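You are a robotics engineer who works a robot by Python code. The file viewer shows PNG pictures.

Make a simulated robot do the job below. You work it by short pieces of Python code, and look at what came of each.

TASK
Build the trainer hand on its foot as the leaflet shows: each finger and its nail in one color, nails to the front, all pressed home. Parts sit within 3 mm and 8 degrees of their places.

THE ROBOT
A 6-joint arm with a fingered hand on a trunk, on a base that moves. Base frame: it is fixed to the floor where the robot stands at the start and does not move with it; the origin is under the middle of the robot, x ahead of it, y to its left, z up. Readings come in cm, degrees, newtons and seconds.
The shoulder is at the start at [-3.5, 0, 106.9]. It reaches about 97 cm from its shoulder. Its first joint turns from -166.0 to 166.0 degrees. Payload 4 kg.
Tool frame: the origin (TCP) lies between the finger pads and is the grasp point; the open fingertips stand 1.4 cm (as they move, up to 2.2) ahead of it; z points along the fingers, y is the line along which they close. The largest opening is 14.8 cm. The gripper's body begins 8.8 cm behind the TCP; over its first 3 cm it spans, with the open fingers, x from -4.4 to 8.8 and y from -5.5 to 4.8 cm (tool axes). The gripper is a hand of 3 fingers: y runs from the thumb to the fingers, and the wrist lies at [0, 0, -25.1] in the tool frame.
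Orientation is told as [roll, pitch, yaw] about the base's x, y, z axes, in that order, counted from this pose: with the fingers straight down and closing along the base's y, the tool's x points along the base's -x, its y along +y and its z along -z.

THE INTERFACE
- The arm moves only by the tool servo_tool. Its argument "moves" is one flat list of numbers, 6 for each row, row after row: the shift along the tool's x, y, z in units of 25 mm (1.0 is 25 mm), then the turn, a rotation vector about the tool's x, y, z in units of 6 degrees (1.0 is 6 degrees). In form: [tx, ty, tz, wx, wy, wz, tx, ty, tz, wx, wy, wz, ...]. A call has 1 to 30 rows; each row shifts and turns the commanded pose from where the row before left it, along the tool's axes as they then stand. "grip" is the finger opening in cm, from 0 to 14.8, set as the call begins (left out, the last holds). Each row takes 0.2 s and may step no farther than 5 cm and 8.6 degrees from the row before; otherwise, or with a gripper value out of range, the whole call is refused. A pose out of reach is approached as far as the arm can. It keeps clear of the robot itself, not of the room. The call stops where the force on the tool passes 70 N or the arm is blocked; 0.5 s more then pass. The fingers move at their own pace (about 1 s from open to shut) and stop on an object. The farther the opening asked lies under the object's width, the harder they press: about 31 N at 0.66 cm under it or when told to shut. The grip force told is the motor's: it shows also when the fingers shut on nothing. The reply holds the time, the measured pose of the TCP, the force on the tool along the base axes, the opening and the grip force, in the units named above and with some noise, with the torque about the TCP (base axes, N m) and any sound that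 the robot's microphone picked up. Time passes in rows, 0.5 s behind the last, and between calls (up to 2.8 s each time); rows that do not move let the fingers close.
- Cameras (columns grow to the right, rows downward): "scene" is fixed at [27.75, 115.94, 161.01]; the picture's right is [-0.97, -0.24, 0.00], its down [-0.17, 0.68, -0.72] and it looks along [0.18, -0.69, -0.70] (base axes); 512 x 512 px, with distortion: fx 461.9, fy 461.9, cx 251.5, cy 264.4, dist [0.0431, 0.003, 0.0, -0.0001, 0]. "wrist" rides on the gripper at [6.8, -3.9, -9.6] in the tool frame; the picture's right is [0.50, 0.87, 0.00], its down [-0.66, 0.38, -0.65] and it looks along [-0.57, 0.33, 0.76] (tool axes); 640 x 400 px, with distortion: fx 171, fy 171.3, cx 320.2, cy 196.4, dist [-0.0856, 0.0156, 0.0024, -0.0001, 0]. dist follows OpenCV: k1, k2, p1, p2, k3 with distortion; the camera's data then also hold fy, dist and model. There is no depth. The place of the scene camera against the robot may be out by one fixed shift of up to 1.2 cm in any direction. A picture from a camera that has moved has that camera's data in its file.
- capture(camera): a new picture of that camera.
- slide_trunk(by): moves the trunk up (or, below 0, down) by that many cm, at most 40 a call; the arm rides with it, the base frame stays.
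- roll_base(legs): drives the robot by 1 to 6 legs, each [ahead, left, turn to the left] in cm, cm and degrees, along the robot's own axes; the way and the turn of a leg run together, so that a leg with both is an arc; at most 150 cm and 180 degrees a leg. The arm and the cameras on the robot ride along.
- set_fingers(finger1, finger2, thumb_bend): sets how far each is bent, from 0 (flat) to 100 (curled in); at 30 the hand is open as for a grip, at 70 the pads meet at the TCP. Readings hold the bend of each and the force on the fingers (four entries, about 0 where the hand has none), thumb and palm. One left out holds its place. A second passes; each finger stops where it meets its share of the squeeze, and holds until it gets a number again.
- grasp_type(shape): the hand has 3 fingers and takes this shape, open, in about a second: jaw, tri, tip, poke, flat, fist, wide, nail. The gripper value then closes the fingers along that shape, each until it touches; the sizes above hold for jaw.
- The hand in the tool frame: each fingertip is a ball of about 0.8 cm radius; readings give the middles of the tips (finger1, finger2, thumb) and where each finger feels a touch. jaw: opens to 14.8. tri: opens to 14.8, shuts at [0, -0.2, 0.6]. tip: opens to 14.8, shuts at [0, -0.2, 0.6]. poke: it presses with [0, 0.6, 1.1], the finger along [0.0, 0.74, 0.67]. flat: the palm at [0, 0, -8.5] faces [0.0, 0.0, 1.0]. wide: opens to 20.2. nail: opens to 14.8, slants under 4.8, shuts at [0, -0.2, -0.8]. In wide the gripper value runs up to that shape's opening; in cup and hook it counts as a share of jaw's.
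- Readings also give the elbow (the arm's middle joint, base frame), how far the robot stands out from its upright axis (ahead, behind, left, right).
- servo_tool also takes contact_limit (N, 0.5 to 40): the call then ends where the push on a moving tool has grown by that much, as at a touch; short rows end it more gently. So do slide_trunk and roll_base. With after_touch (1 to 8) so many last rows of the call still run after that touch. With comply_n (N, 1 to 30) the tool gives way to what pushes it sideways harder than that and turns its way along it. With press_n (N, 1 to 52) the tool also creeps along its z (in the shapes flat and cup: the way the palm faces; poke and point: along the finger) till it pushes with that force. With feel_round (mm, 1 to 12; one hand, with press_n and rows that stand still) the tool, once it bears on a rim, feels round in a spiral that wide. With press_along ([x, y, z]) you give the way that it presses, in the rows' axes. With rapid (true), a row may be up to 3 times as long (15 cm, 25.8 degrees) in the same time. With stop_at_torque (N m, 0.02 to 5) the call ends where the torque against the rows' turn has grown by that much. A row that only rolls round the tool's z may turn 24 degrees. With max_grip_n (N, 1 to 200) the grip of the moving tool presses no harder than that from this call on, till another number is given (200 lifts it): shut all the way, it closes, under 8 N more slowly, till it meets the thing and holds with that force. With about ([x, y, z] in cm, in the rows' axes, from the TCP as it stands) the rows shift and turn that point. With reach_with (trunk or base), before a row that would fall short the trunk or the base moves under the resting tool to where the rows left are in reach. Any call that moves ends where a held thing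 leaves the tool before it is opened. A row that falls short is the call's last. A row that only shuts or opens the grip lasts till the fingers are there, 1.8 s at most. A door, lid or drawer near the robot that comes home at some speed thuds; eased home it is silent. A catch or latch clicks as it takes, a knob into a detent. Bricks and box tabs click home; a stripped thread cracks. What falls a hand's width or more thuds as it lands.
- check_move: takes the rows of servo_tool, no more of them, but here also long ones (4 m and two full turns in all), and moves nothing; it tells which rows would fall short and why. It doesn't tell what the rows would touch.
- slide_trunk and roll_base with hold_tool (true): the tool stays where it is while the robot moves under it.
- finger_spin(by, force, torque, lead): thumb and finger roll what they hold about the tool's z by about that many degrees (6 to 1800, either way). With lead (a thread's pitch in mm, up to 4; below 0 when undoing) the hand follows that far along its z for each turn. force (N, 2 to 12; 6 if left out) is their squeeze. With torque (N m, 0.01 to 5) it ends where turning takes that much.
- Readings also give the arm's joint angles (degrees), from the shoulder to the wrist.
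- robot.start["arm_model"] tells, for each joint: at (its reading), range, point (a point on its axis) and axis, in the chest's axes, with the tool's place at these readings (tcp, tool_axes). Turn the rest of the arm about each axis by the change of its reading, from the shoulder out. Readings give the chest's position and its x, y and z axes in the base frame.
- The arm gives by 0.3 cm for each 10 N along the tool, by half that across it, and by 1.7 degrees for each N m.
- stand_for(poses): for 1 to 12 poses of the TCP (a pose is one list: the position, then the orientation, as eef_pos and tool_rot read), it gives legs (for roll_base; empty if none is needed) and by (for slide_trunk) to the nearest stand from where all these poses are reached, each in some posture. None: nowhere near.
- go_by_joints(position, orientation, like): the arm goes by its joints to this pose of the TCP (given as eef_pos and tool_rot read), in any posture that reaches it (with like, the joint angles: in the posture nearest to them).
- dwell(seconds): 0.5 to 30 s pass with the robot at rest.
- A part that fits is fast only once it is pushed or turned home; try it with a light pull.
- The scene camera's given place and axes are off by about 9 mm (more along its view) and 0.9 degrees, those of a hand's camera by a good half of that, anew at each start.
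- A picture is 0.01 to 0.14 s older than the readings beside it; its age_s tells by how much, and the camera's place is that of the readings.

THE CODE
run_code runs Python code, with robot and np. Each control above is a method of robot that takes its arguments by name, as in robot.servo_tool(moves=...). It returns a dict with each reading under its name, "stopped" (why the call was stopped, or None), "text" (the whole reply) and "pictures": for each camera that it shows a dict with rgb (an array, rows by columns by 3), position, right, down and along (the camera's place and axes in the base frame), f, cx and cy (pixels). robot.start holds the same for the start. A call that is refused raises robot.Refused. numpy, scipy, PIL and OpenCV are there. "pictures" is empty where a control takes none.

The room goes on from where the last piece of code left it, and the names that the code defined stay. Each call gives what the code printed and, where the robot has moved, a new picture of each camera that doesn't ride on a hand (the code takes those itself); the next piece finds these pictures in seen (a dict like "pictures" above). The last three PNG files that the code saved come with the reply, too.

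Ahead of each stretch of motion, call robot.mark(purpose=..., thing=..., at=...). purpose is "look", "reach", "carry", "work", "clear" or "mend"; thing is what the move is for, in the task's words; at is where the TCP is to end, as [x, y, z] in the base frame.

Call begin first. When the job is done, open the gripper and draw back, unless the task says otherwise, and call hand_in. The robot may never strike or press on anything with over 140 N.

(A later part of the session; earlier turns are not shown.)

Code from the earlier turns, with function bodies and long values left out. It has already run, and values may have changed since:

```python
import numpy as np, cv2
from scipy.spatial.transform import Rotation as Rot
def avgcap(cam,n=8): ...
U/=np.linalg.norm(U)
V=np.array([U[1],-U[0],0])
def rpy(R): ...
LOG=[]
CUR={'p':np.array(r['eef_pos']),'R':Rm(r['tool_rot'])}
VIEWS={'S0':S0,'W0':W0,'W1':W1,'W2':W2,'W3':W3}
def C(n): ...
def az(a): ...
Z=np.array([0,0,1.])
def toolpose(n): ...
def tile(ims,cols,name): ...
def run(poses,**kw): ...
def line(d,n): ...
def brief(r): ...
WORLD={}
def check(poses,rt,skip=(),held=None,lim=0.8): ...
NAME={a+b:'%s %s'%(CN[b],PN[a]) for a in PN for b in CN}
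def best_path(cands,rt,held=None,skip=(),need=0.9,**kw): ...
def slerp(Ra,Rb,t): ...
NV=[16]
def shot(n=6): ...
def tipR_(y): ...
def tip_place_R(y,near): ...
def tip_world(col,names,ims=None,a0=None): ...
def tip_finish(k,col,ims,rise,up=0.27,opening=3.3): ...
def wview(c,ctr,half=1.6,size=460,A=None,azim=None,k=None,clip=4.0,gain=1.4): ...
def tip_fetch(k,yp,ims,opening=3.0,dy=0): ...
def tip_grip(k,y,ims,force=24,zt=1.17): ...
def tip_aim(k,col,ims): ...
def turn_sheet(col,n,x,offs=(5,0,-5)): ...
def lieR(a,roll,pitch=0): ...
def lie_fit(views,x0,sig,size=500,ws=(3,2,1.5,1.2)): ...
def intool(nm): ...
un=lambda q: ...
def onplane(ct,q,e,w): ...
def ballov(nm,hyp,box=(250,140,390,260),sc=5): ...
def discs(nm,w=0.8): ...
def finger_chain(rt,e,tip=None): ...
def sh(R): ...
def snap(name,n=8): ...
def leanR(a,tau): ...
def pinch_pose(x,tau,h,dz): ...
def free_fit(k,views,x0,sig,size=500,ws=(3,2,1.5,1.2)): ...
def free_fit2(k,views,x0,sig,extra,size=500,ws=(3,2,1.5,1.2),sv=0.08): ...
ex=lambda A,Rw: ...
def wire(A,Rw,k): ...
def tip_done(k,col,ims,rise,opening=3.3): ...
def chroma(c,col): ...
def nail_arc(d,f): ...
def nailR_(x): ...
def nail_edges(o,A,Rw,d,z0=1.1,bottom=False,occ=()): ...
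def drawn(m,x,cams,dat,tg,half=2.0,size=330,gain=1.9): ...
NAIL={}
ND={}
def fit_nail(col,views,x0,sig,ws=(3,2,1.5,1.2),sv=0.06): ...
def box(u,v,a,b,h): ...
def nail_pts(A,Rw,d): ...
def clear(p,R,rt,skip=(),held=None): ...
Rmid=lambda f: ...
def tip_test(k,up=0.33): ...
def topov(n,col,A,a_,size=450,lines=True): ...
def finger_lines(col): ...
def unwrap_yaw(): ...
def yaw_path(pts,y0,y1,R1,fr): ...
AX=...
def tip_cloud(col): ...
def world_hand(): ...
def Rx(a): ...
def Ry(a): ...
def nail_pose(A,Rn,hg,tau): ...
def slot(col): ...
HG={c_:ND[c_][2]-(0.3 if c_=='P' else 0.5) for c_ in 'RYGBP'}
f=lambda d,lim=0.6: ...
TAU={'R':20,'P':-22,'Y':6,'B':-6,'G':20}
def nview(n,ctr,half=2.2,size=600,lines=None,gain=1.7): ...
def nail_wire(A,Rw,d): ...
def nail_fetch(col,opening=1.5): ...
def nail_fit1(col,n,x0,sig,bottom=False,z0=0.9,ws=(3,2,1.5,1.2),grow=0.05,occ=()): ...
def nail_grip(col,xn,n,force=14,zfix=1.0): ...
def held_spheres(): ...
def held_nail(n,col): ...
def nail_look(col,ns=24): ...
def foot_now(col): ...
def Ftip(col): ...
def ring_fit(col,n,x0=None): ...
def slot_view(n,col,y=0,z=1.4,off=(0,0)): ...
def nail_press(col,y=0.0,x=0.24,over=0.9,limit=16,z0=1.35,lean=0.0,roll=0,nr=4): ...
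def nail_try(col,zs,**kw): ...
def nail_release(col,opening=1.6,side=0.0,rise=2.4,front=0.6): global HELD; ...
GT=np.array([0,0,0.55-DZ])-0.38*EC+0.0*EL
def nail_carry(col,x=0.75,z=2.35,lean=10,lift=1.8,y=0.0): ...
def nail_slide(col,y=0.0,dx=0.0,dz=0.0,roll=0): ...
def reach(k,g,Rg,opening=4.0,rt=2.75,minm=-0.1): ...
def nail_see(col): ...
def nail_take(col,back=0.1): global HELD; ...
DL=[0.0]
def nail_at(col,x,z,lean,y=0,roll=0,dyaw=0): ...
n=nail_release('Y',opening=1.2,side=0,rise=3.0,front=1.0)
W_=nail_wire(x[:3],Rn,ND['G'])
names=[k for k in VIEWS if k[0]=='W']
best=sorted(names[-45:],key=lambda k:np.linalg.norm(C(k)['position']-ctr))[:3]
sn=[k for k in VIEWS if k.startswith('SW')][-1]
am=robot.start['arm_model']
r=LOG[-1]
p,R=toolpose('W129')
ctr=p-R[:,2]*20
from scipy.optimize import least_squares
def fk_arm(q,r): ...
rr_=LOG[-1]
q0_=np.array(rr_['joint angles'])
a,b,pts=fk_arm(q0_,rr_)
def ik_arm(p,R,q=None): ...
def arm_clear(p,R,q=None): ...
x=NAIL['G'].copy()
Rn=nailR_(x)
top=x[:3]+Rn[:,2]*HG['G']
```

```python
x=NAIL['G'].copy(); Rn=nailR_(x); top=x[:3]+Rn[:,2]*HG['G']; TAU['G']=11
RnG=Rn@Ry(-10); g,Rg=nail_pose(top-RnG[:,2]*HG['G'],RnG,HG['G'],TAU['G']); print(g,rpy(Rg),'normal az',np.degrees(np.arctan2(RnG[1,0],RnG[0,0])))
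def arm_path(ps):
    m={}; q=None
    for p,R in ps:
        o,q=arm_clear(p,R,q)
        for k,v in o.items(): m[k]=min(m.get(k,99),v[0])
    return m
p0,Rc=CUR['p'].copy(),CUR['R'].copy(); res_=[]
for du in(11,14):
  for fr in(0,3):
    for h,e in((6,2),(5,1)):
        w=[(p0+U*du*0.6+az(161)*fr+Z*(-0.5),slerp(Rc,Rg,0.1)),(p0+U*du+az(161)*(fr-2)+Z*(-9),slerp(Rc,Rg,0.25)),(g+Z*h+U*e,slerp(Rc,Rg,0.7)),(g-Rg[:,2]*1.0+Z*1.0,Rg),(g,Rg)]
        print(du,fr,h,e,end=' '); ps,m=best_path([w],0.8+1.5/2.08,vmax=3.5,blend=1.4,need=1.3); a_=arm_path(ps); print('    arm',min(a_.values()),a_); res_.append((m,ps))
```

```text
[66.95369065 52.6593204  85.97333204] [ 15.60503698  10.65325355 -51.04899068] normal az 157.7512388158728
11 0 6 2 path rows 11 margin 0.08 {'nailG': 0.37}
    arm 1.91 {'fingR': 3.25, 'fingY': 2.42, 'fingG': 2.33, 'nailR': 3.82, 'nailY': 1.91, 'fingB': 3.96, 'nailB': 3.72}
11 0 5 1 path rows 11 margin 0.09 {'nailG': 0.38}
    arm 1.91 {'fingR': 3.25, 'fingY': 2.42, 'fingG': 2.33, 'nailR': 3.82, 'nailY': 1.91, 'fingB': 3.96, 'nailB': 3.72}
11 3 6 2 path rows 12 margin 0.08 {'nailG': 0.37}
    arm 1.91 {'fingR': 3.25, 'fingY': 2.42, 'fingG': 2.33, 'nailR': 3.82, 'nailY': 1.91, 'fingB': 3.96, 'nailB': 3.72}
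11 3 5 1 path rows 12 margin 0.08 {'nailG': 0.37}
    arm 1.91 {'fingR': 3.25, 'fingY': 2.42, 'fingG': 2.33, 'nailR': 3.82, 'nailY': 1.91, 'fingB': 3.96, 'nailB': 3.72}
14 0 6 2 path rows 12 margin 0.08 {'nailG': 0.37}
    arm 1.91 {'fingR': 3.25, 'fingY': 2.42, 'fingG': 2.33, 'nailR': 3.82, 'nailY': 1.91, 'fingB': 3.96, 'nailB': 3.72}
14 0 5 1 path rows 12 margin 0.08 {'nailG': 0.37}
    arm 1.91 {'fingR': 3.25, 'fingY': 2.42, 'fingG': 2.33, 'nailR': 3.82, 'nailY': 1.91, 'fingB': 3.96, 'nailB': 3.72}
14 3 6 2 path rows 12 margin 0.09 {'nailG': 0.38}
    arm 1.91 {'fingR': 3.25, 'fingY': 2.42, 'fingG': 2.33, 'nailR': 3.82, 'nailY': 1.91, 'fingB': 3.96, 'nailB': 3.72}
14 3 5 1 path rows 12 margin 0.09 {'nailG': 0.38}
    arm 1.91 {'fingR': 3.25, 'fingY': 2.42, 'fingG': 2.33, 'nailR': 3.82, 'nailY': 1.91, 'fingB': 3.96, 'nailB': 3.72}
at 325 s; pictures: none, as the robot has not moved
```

```python
ps=res_[0][1]
robot.mark(purpose='reach',thing=NAME['nailG'],at=list(g))
r=run(ps,grip=1.5); brief(r); print(r['finger forces'],r['fingertips'])
n=shot(10); sn='S'+n; VIEWS[sn]=avgcap('scene',12); W_=nail_wire(x[:3],nailR_(x),ND['G']); ctr=x[:3]+nailR_(x)[:,2]*2
tile([nview(n,ctr,gain=1.6),nview(n,ctr,lines=W_,gain=1.6),nview(sn,ctr,4,gain=1.4),nview(sn,AX['Y'],12,gain=1.2)],2,'a.png')
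xn,ims=nail_fit1('G',n,x,[0.2,0.2,0.06,3,3,4]); tile(ims,1,'b.png')
p,R=toolpose(n); off=RnG.T@(xn[:3]+nailR_(xn)[:,2]*HG['G']-(p+R@GT)); print('off (front,right,up)',np.round(off,2))
```

```text
t 328.1 pos [66.98, 52.59, 85.85] rot [15.3, 10.7, -50.9] F [0.0, 0.3, 1.1] mF None M [0.02, 0.0, 0.0] open 1.47 gf 0.0 heard None stop 
[0.0, 0.0, 0.0, 0.1, 0.1, 0.0] [[1.24, 0.78, 0.56], [-1.34, 0.81, 0.65], [0.0, -1.58, 0.57]]
n [25] mad [0.11] nail G [ 68.21  53.72  83.54 -20.26 -21.68 160.53] +- [0.09 0.09 0.06 1.65 1.68 1.85]
off (front,right,up) [ 0.09 -0.11  0.02]
at 328 s; pictures: scene, a.png, b.png
```

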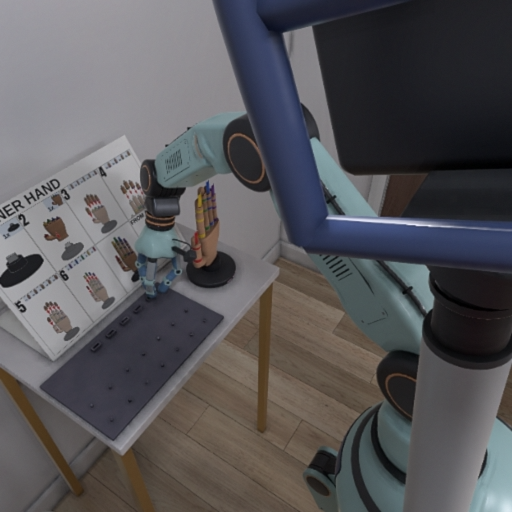

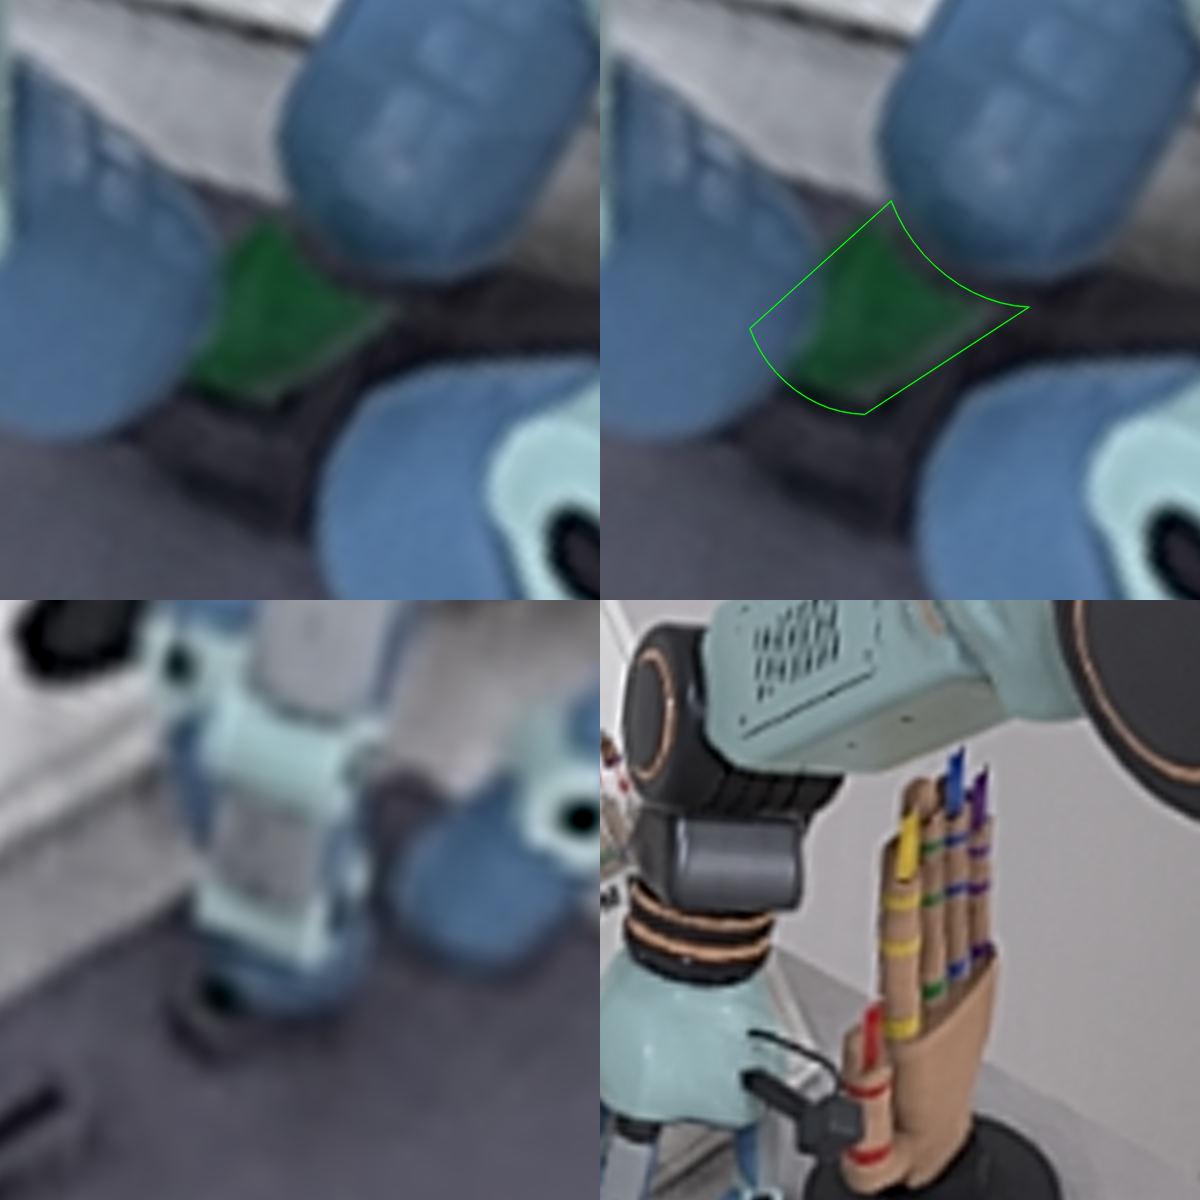

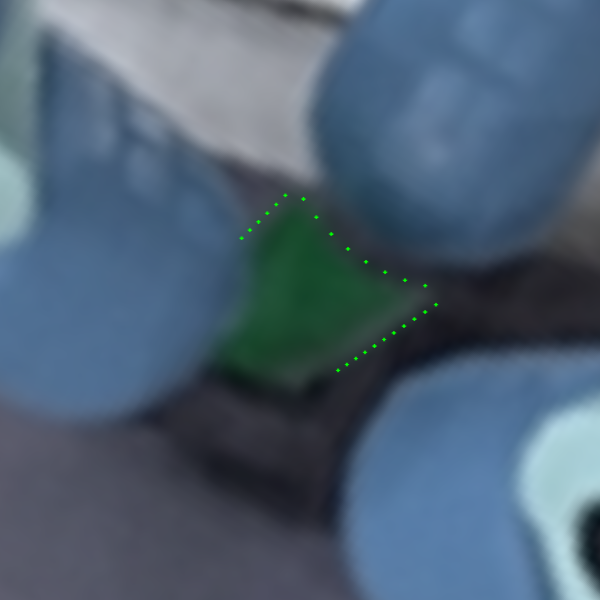

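```python
e=RnG@np.array([-0.24,-0.11,0.0])
r=run(line(e,1)*4,grip=0.0,max_grip_n=14); brief(r); print(r['fingertips'],r['finger forces'],r.get('touch'),r['bend'])
HELD=dict(k='nailG',tau=TAU['G']); n=shot(8); A,Rn_=held_nail(n,'G'); print('model minus real foot',np.round(RnG.T@(A-xn[:3]),2))
ctr=A+Rn_[:,2]*1.6
tile([nview(n,ctr,2.4,gain=1.8),nview(n,ctr,2.4,gain=1.8,lines=nail_wire(A,Rn_,ND['G']))],2,'a.png')
```

```text
t 329.4 pos [67.2, 52.7, 86.0] rot [15.4, 10.7, -50.9] F [0.8, -0.4, 0.0] mF [0.4, -0.79, 0.22] M [-0.01, 0.0, 0.01] open 0.17 gf 13.9 heard None stop 
[[0.69, 0.35, 0.51], [-0.69, 0.45, 0.61], [0.01, -0.66, 0.49]] [10.1, 14.2, 0.0, 0.1, 11.7, 0.0] [[0.17, 0.34, 0.49], [-0.27, 0.08, 0.6], [-0.21, -0.17, 0.48]] [70.0, 70.0, 71.0]
model minus real foot [ 0.21 -0.11 -0.03]
at 329 s; pictures: scene, a.png
```

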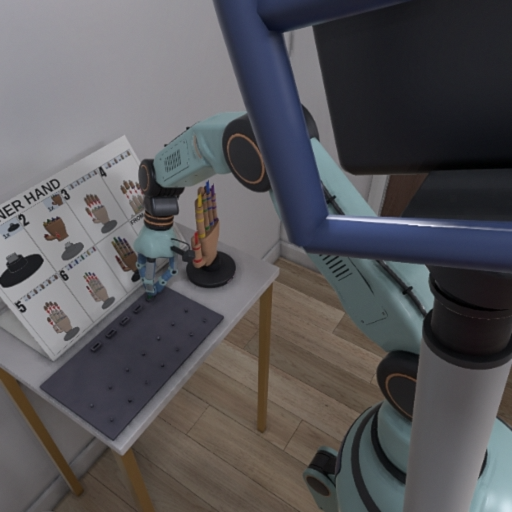

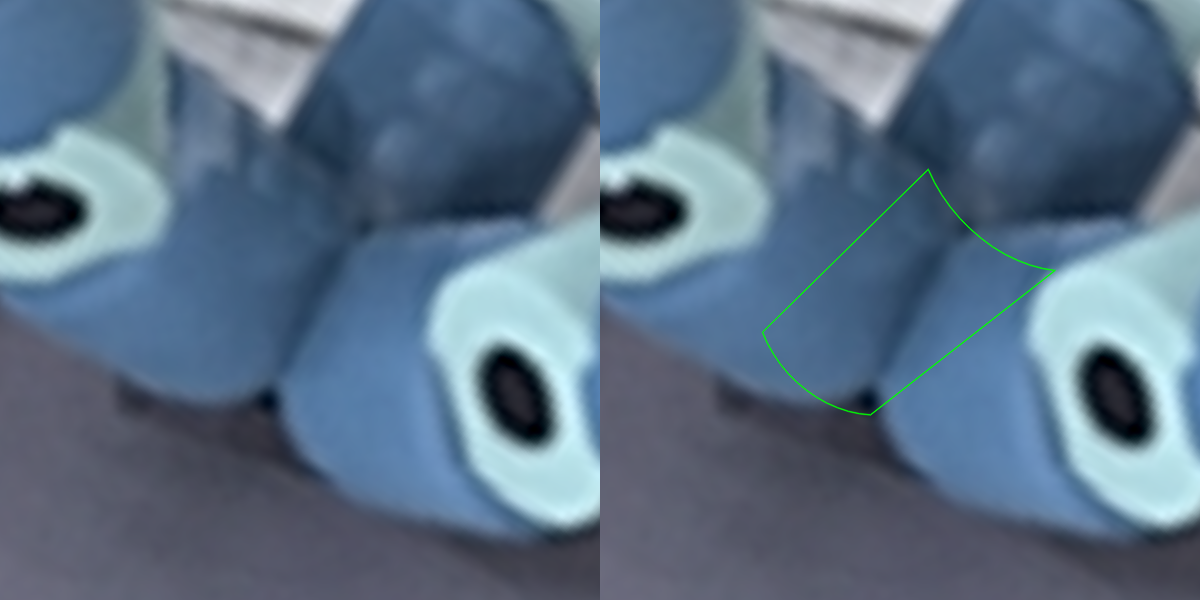

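```python
WORLD.pop('nailG'); DL[0]=0
p,R=nail_at('G',0.75,2.35,10,y=0.0); p0,Rc=CUR['p'].copy(),CUR['R'].copy(); best=None
for l,fr in((5,0.45),(7,0.6)):
  for a_,b_,e_ in((120,7,0.3),(110,9,0.3),(130,8,1.5),(110,10,2)):
    w=[(p0+Z*1.8,Rc),(p0+Z*l+U*0.8+az(160)*1.0,slerp(Rc,R,fr)),(p+az(a_)*b_+Z*e_,R),(p+az(170)*2.0+Z*0.3,R),(p,R)]
    ps,m=best_path([w],0.8,held=held_spheres(),skip=('holdG',),vmax=3.2,wmax=8.0,blend=1.0,need=1.2); a=arm_path(ps); print('   ',l,a_,b_,'arm',min(a.values()))
    sc_=min(m,0.0)*10+min(min(a.values()),1.7)-0.02*len(ps)
    if best is None or sc_>best[0]: best=(sc_,ps,m,min(a.values()))
print(best[0],best[2],best[3],len(best[1])); assert best[2]>-0.05 and best[3]>1.3
robot.mark(purpose='carry',thing=NAME['nailG'],at=list(nail_at('G',0.24,1.35,0)[0]))
r=run(best[1]); brief(r); print(r['fingertips'],r['finger forces'],r.get('touch'))
n=nail_look('G',24); tile(slot_view(n,'G',0,2.35),2,'b.png')
```

```text
path rows 14 margin 0.02 {'fingG': 0.55, 'mat': 0.9}
    5 120 7 arm 2.96
path rows 14 margin 0.12 {'fingG': 0.55}
    5 110 9 arm 2.99
path rows 15 margin -0.0 {'fingG': 0.55, 'mat': 0.89}
    5 130 8 arm 2.95
path rows 15 margin 0.12 {'fingG': 0.55}
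    5 110 10 arm 2.98
path rows 14 margin 0.12 {'fingG': 0.55}
    7 120 7 arm 2.98
path rows 14 margin 0.12 {'fingG': 0.55}
    7 110 9 arm 3.02
path rows 15 margin 0.12 {'fingG': 0.55}
    7 130 8 arm 2.98
path rows 15 margin 0.12 {'fingG': 0.55}
    7 110 10 arm 3.0
1.42 0.01593161356581585 2.96 14
t 332.6 pos [56.33, 42.4, 109.15] rot [-4.5, -13.8, -39.4] F [-0.1, 0.2, -0.5] mF None M [-0.03, -0.01, -0.02] open 0.17 gf 13.9 heard None stop 
[[0.62, 0.42, 0.42], [-0.69, 0.45, 0.61], [-0.01, -0.6, 0.46]] [10.4, 14.5, 0.1, 0.1, 12.2, 0.1] [[0.07, 0.44, 0.5], [-0.32, 0.19, 0.54], [-0.2, -0.16, 0.54]]
nail foot in tip frame [0.7  0.03 2.38]
at 333 s; pictures: scene, a.png, b.png
```

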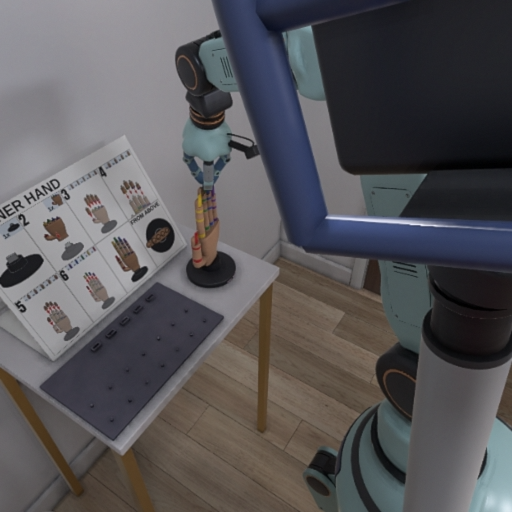

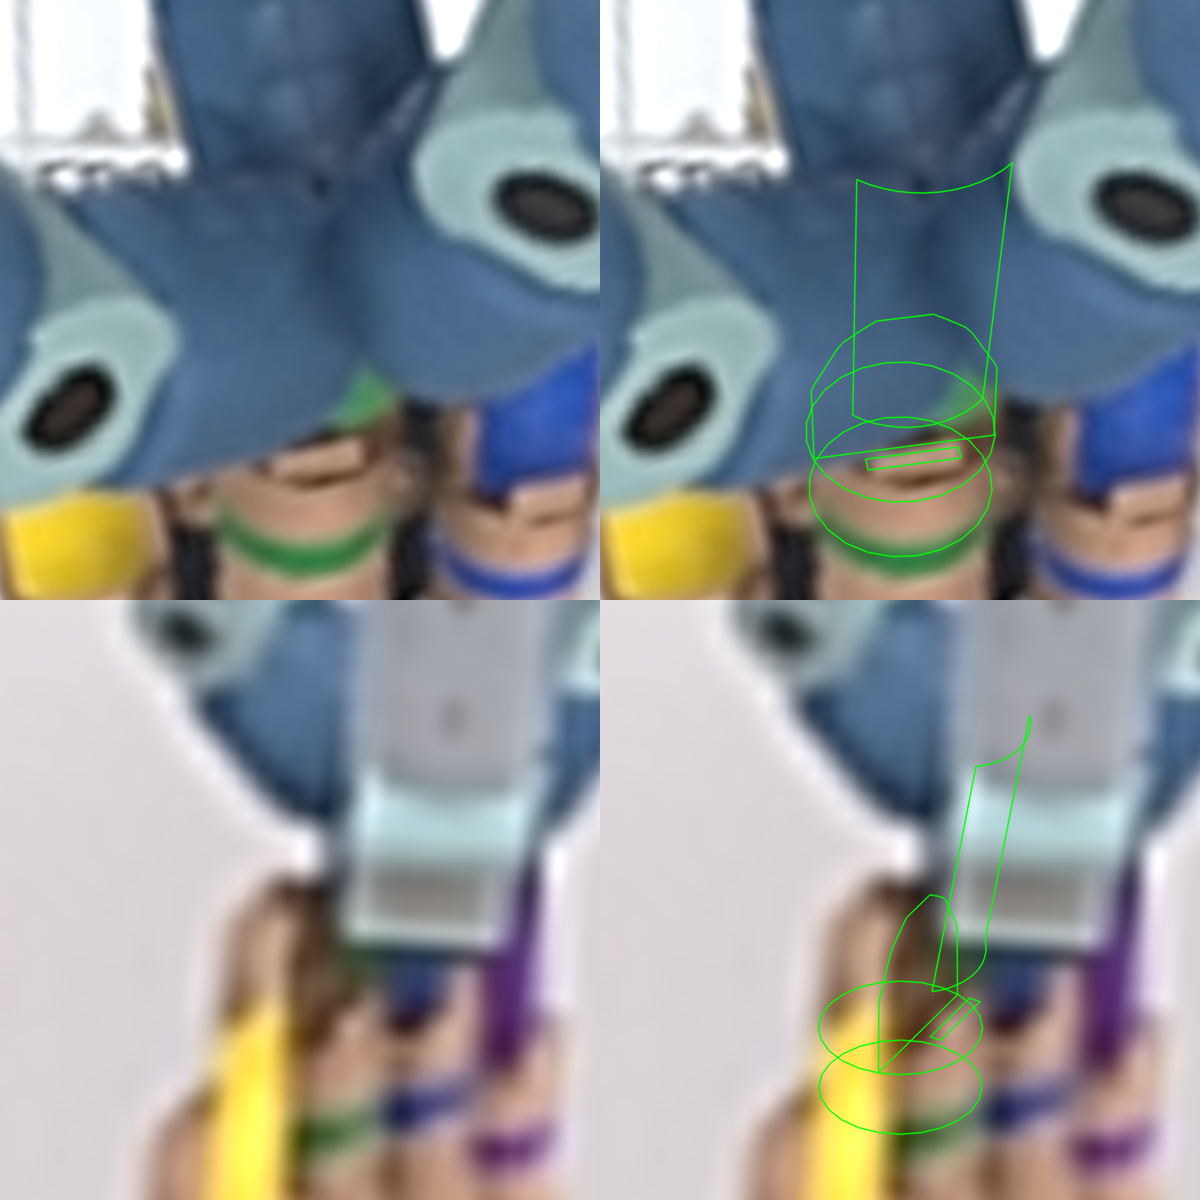

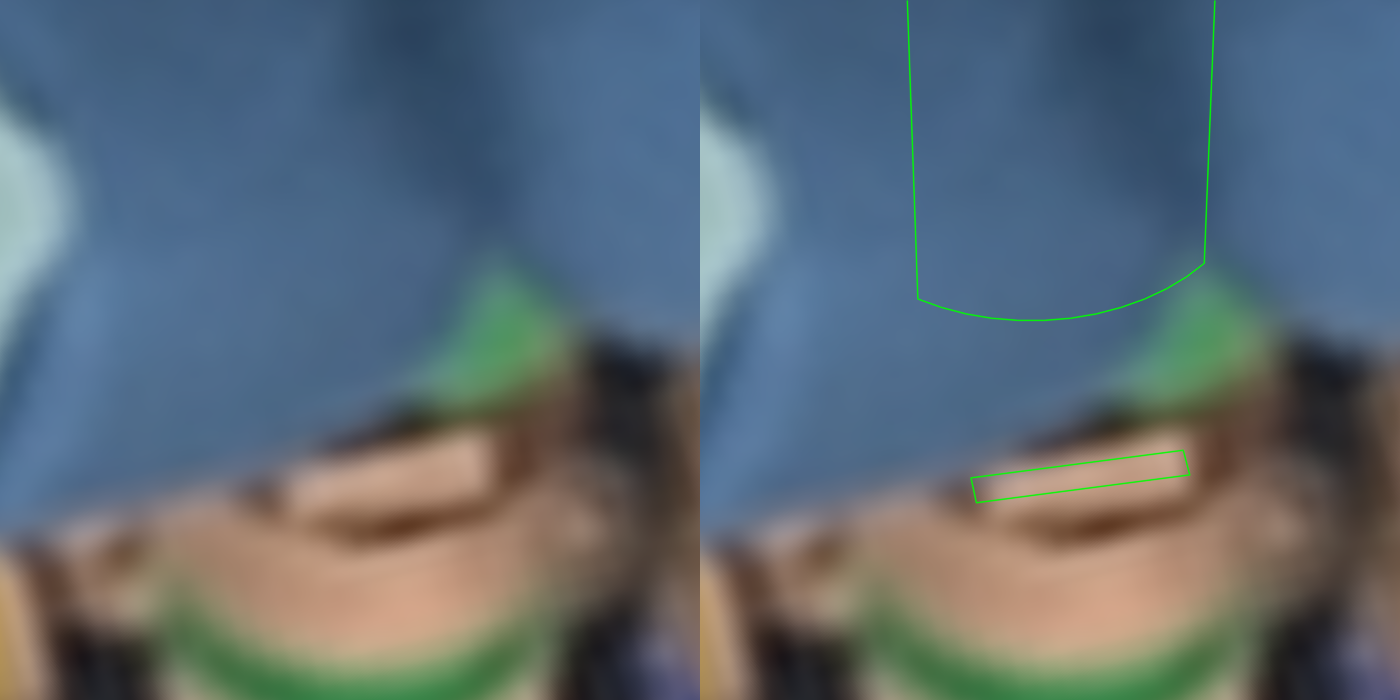

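```python
A,Rn_=held_nail(n,'G'); ctr=A+Rn_@np.array([0,0.2,0.1])
L=nail_wire(A,Rn_,ND['G']*[0.93,1,1])
ny='W127'; HELD_=HELD; HELD=dict(k='nailY',tau=0); Ay,Ry_=held_nail(ny,'Y'); HELD=HELD_
tile([nview(n,ctr,1.0,600,gain=1.6),nview(n,ctr,1.0,600,gain=1.6,lines=L),nview(ny,Ay+Ry_@np.array([0,0.2,0.1]),1.0,600,gain=1.3),nview(ny,Ay+Ry_@np.array([0,0.2,0.1]),1.0,600,gain=1.3,lines=nail_wire(Ay,Ry_,ND['Y']*[0.93,1,1]))],2,'a.png')
```

```text
at 333 s; pictures: a.png
```

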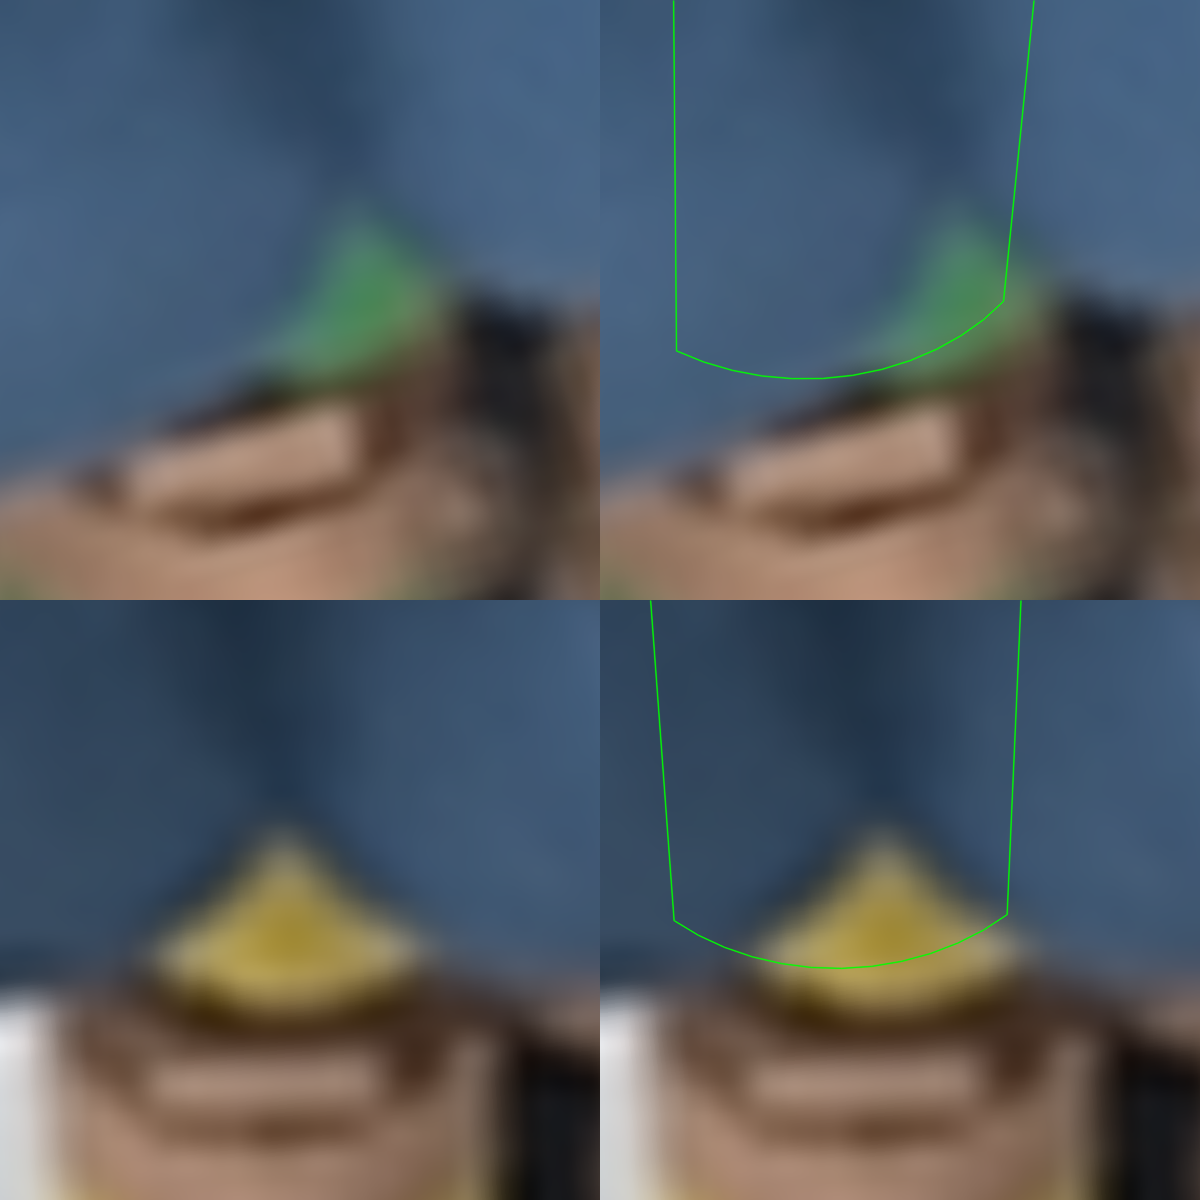

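```python
DL[0]=1.0
r=nail_slide('G',y=-0.15,roll=-2); n=nail_look('G',24); tile(slot_view(n,'G',0,1.45),2,'b.png')
```

```text
clearance {'fingG': 0.25, 'nailY': 0.32}
t 334.3 pos [57.27, 42.22, 108.39] rot [-6.7, -6.6, -39.0] F [0.3, 0.1, -0.9] mF None M [-0.01, -0.02, 0.02] open 0.17 gf 14.2 heard None stop 
[[0.59, 0.54, 0.32], [-0.85, 0.38, 0.49], [-0.01, -0.6, 0.46]] [10.1, 15.1, 0.1, 0.0, 12.4, 0.0] [[0.11, 0.37, 0.46], [-0.31, 0.22, 0.52], [-0.2, -0.17, 0.47]]
foot [ 0.19 -0.05  1.54] force (front,right,up) [-0.28 -0.15 -0.9 ]
nail foot in tip frame [ 0.15 -0.08  1.51]
at 334 s; pictures: scene, a.png, b.png
```

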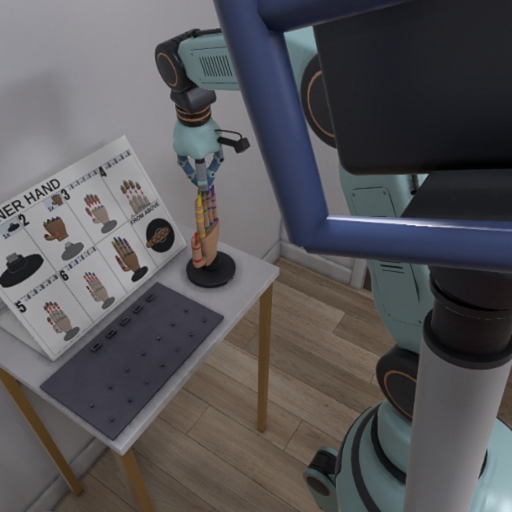

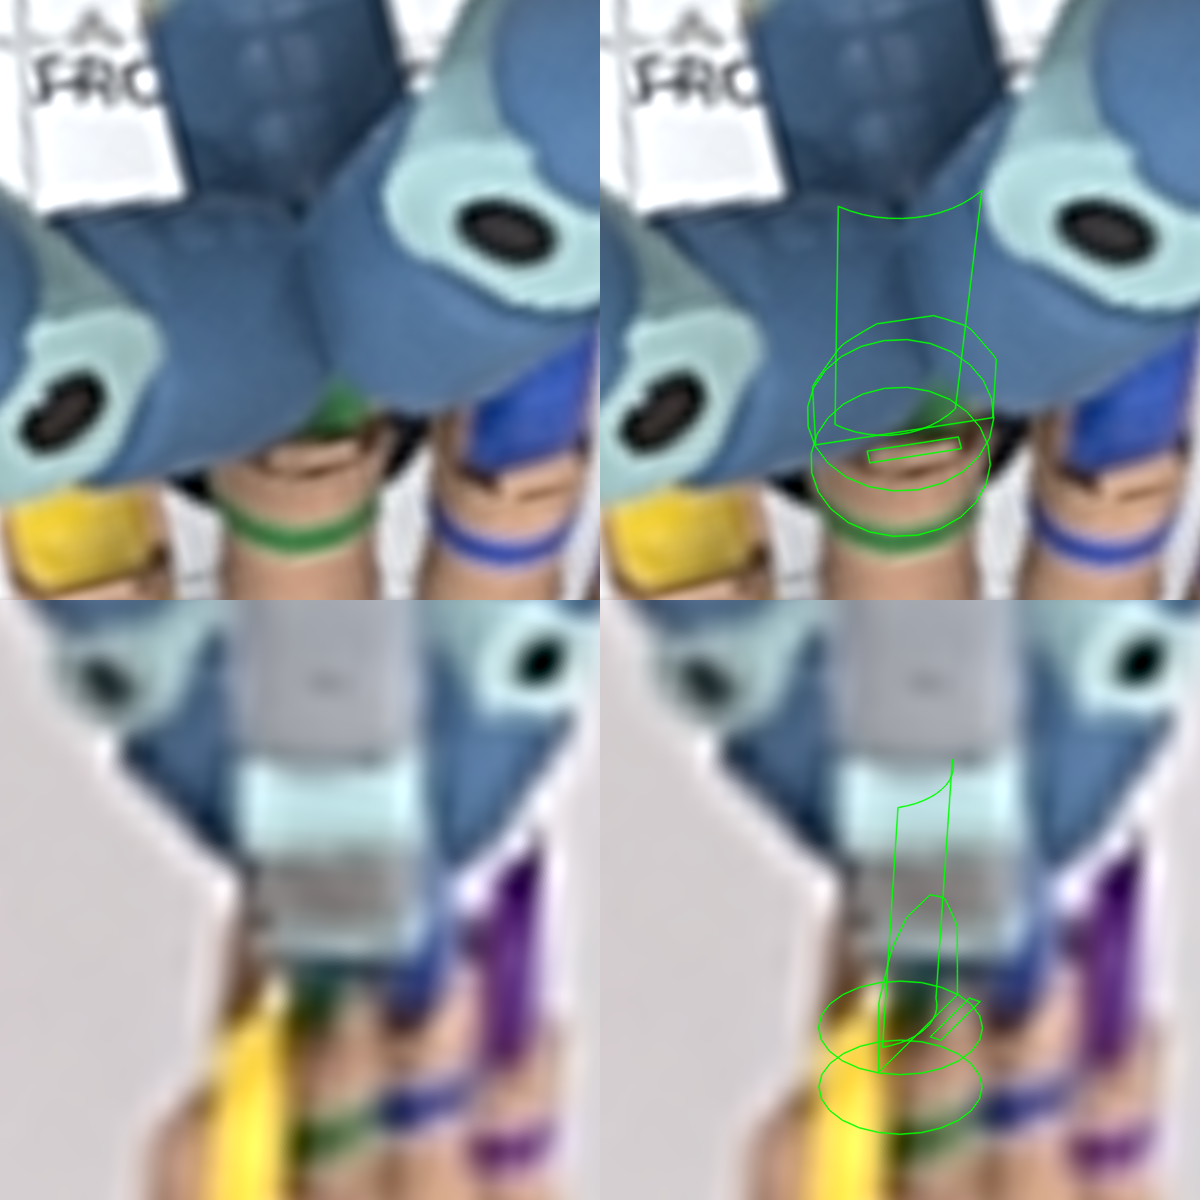

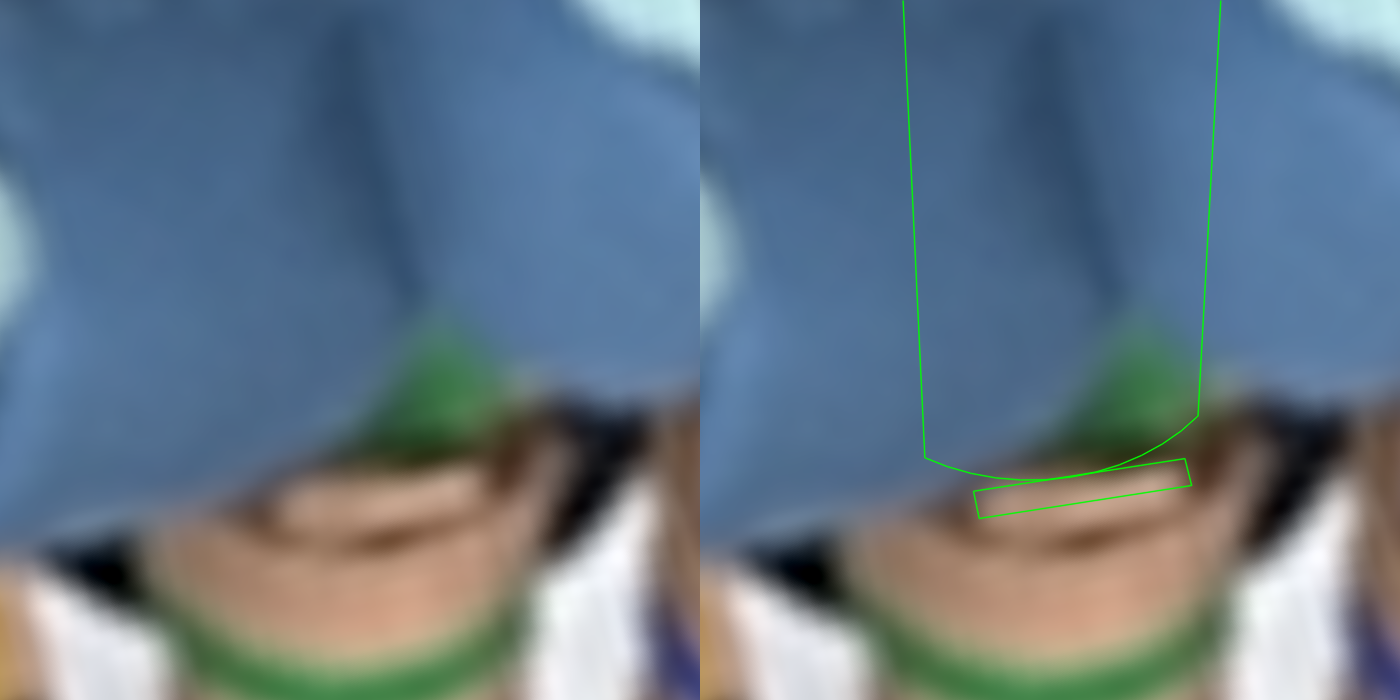

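```python
r=nail_press('G',y=-0.19,x=0.26,over=0.85,roll=-2)
```

```text
t 335.6 pos [57.27, 42.42, 108.02] rot [-7.3, -5.6, -38.9] F [0.1, -0.1, 11.8] mF None M [-0.02, -0.01, 0.02] open 0.17 gf 14.1 heard snap stop 
[[0.56, 0.4, 0.47], [-0.84, 0.32, 0.56], [-0.01, -0.6, 0.46]] [11.2, 16.9, 0.0, 0.0, 14.9, 0.0] [[0.14, 0.29, 0.52], [-0.24, 0.09, 0.51], [-0.22, -0.2, 0.44]]
foot [ 0.29 -0.25  1.16] force (front,right,up) [-0.11  0.08 11.8 ]
at 336 s; pictures: scene
```

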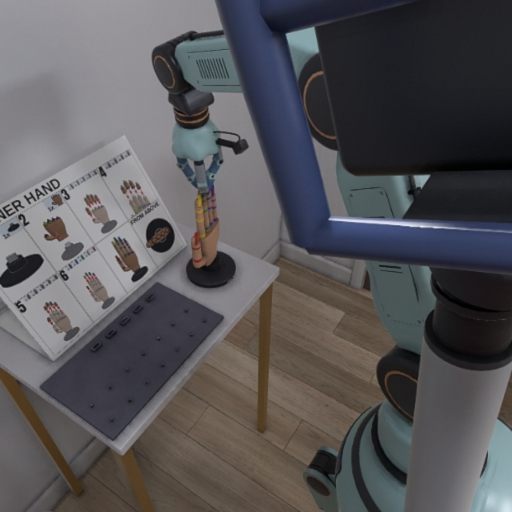

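```python
r=nail_try('G',[0.9,1.22,1.36],x=0.26,y=-0.19,roll=-2)
```

```text
t 337.1 pos [57.38, 42.29, 108.28] rot [-7.2, -5.3, -38.9] F [-0.6, 0.3, 0.5] mF [-0.2, -0.12, -0.19] M [0.0, -0.02, -0.03] open 0.18 gf 14.3 heard pop stop 
foot [ 0.17 -0.15  1.42] [ 0.18  0.15 -0.19] [9.8, 15.0, 0.0, 0.0, 12.6, 0.0]
at 337 s; pictures: scene
```

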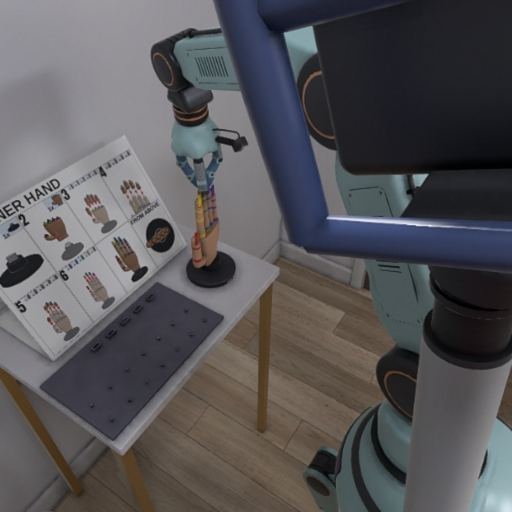

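```python
n=nail_look('G',24); tile(slot_view(n,'G',0,1.35),2,'b.png')
for r in LOG[-8:]: print(r['clock'],r['eef_pos'],r['contact_force'],r['text'][-200:].replace('\n',' ') if 'heard' in r['text'] else '')
```

```text
nail foot in tip frame [ 0.18 -0.18  1.39]
323.5 [57.31, 44.45, 106.97] [0.3, 0.0, -2.9] 
325.4 [56.37, 44.45, 110.07] [-0.5, 0.5, 0.2] 
328.1 [66.98, 52.59, 85.85] [0.0, 0.3, 1.1] 
329.4 [67.2, 52.7, 86.0] [0.8, -0.4, 0.0] 
332.6 [56.33, 42.4, 109.15] [-0.1, 0.2, -0.5] 
334.3 [57.27, 42.22, 108.39] [0.3, 0.1, -0.9] 
335.6 [57.27, 42.42, 108.02] [0.1, -0.1, 11.8] 7.5, 74.34, -18.8] stands out: [53.8, 30.4, 33.5, 26.0] chest position: [10.63, 76.87, 107.42] chest axes: [[0.9336, -0.3156, -0.1698], [0.3202, 0.9474, -0.0002], [0.161, -0.0542, 0.9855]] heard: snap
337.1 [57.38, 42.29, 108.28] [-0.6, 0.3, 0.5] : [17.5, 74.34, -18.8] stands out: [53.9, 30.4, 33.5, 26.0] chest position: [10.68, 76.83, 107.42] chest axes: [[0.9335, -0.3155, -0.1705], [0.3202, 0.9474, 0.0], [0.1615, -0.0546, 0.9854]] heard: pop
at 337 s; pictures: a.png, b.png
```

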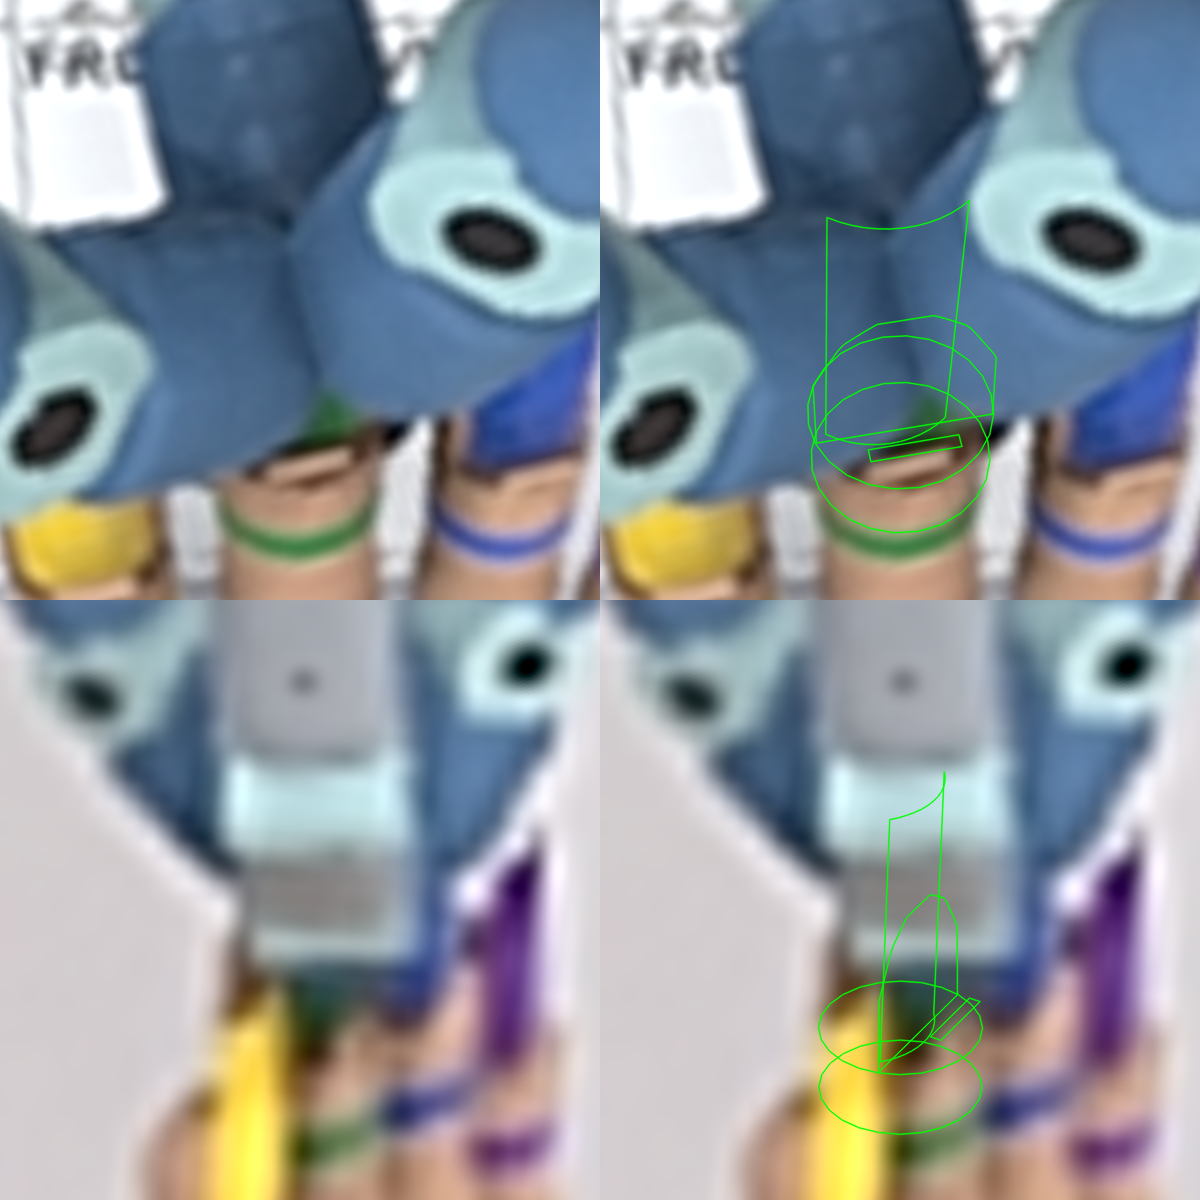

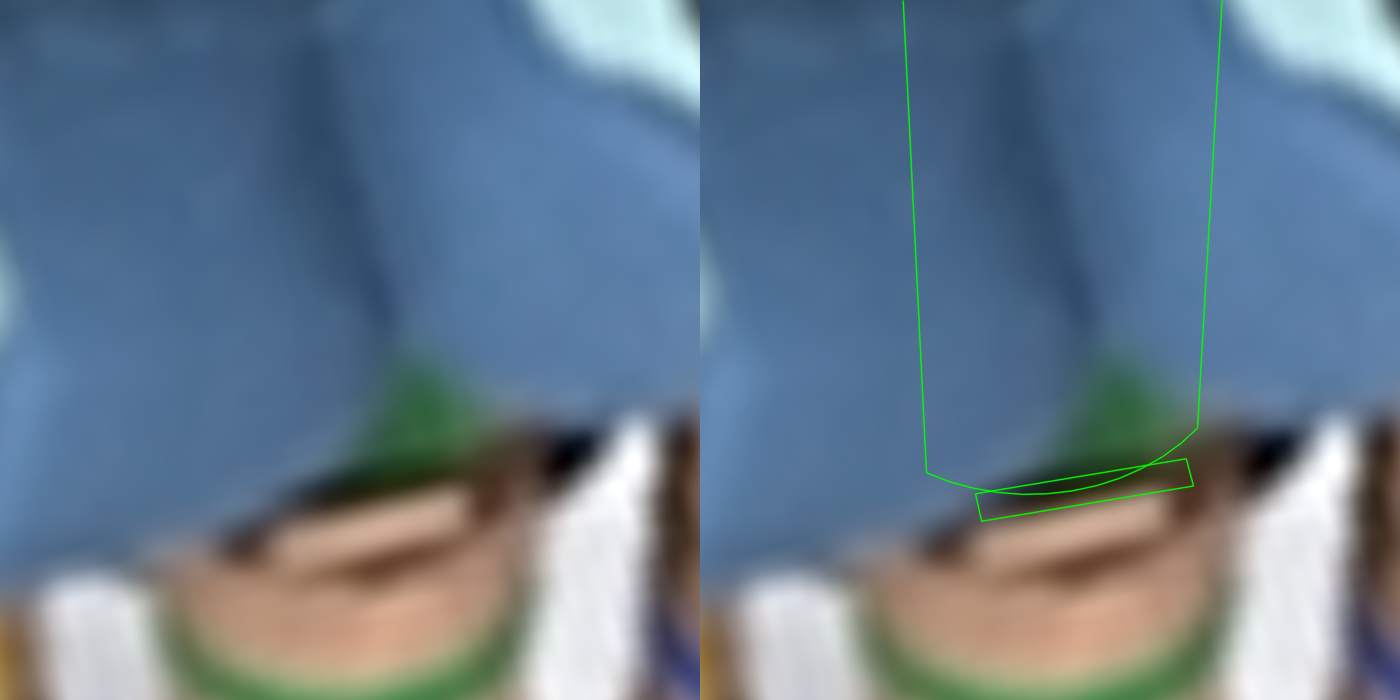

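```python
ps=[nail_at('G',0.24,z,l,y=-0.17,roll=-2) for z,l in((1.7,0.5),(2.1,1.5))]
check(ps,0.8,lim=0.5); robot.mark(purpose='mend',thing=NAME['nailG'],at=list(ps[-1][0]))
r=run(ps); brief(r); print(np.round(foot_now('G'),2),Ftip('G'),r['finger forces'])
n=nail_look('G',24); tile(slot_view(n,'G',0,2.1),2,'b.png')
```

```text
clearance {'fingG': 0.31, 'nailY': 0.35}
t 338.0 pos [57.4, 42.19, 109.04] rot [-6.7, -6.3, -39.1] F [0.2, -0.7, 0.3] mF None M [-0.04, -0.04, 0.01] open 0.17 gf 14.0 heard None stop 
[ 0.07 -0.05  2.19] [-0.31  0.66  0.3 ] [10.0, 15.4, 0.0, 0.0, 12.4, 0.1]
nail foot in tip frame [ 0.18 -0.14  2.15]
at 338 s; pictures: scene, a.png, b.png
```

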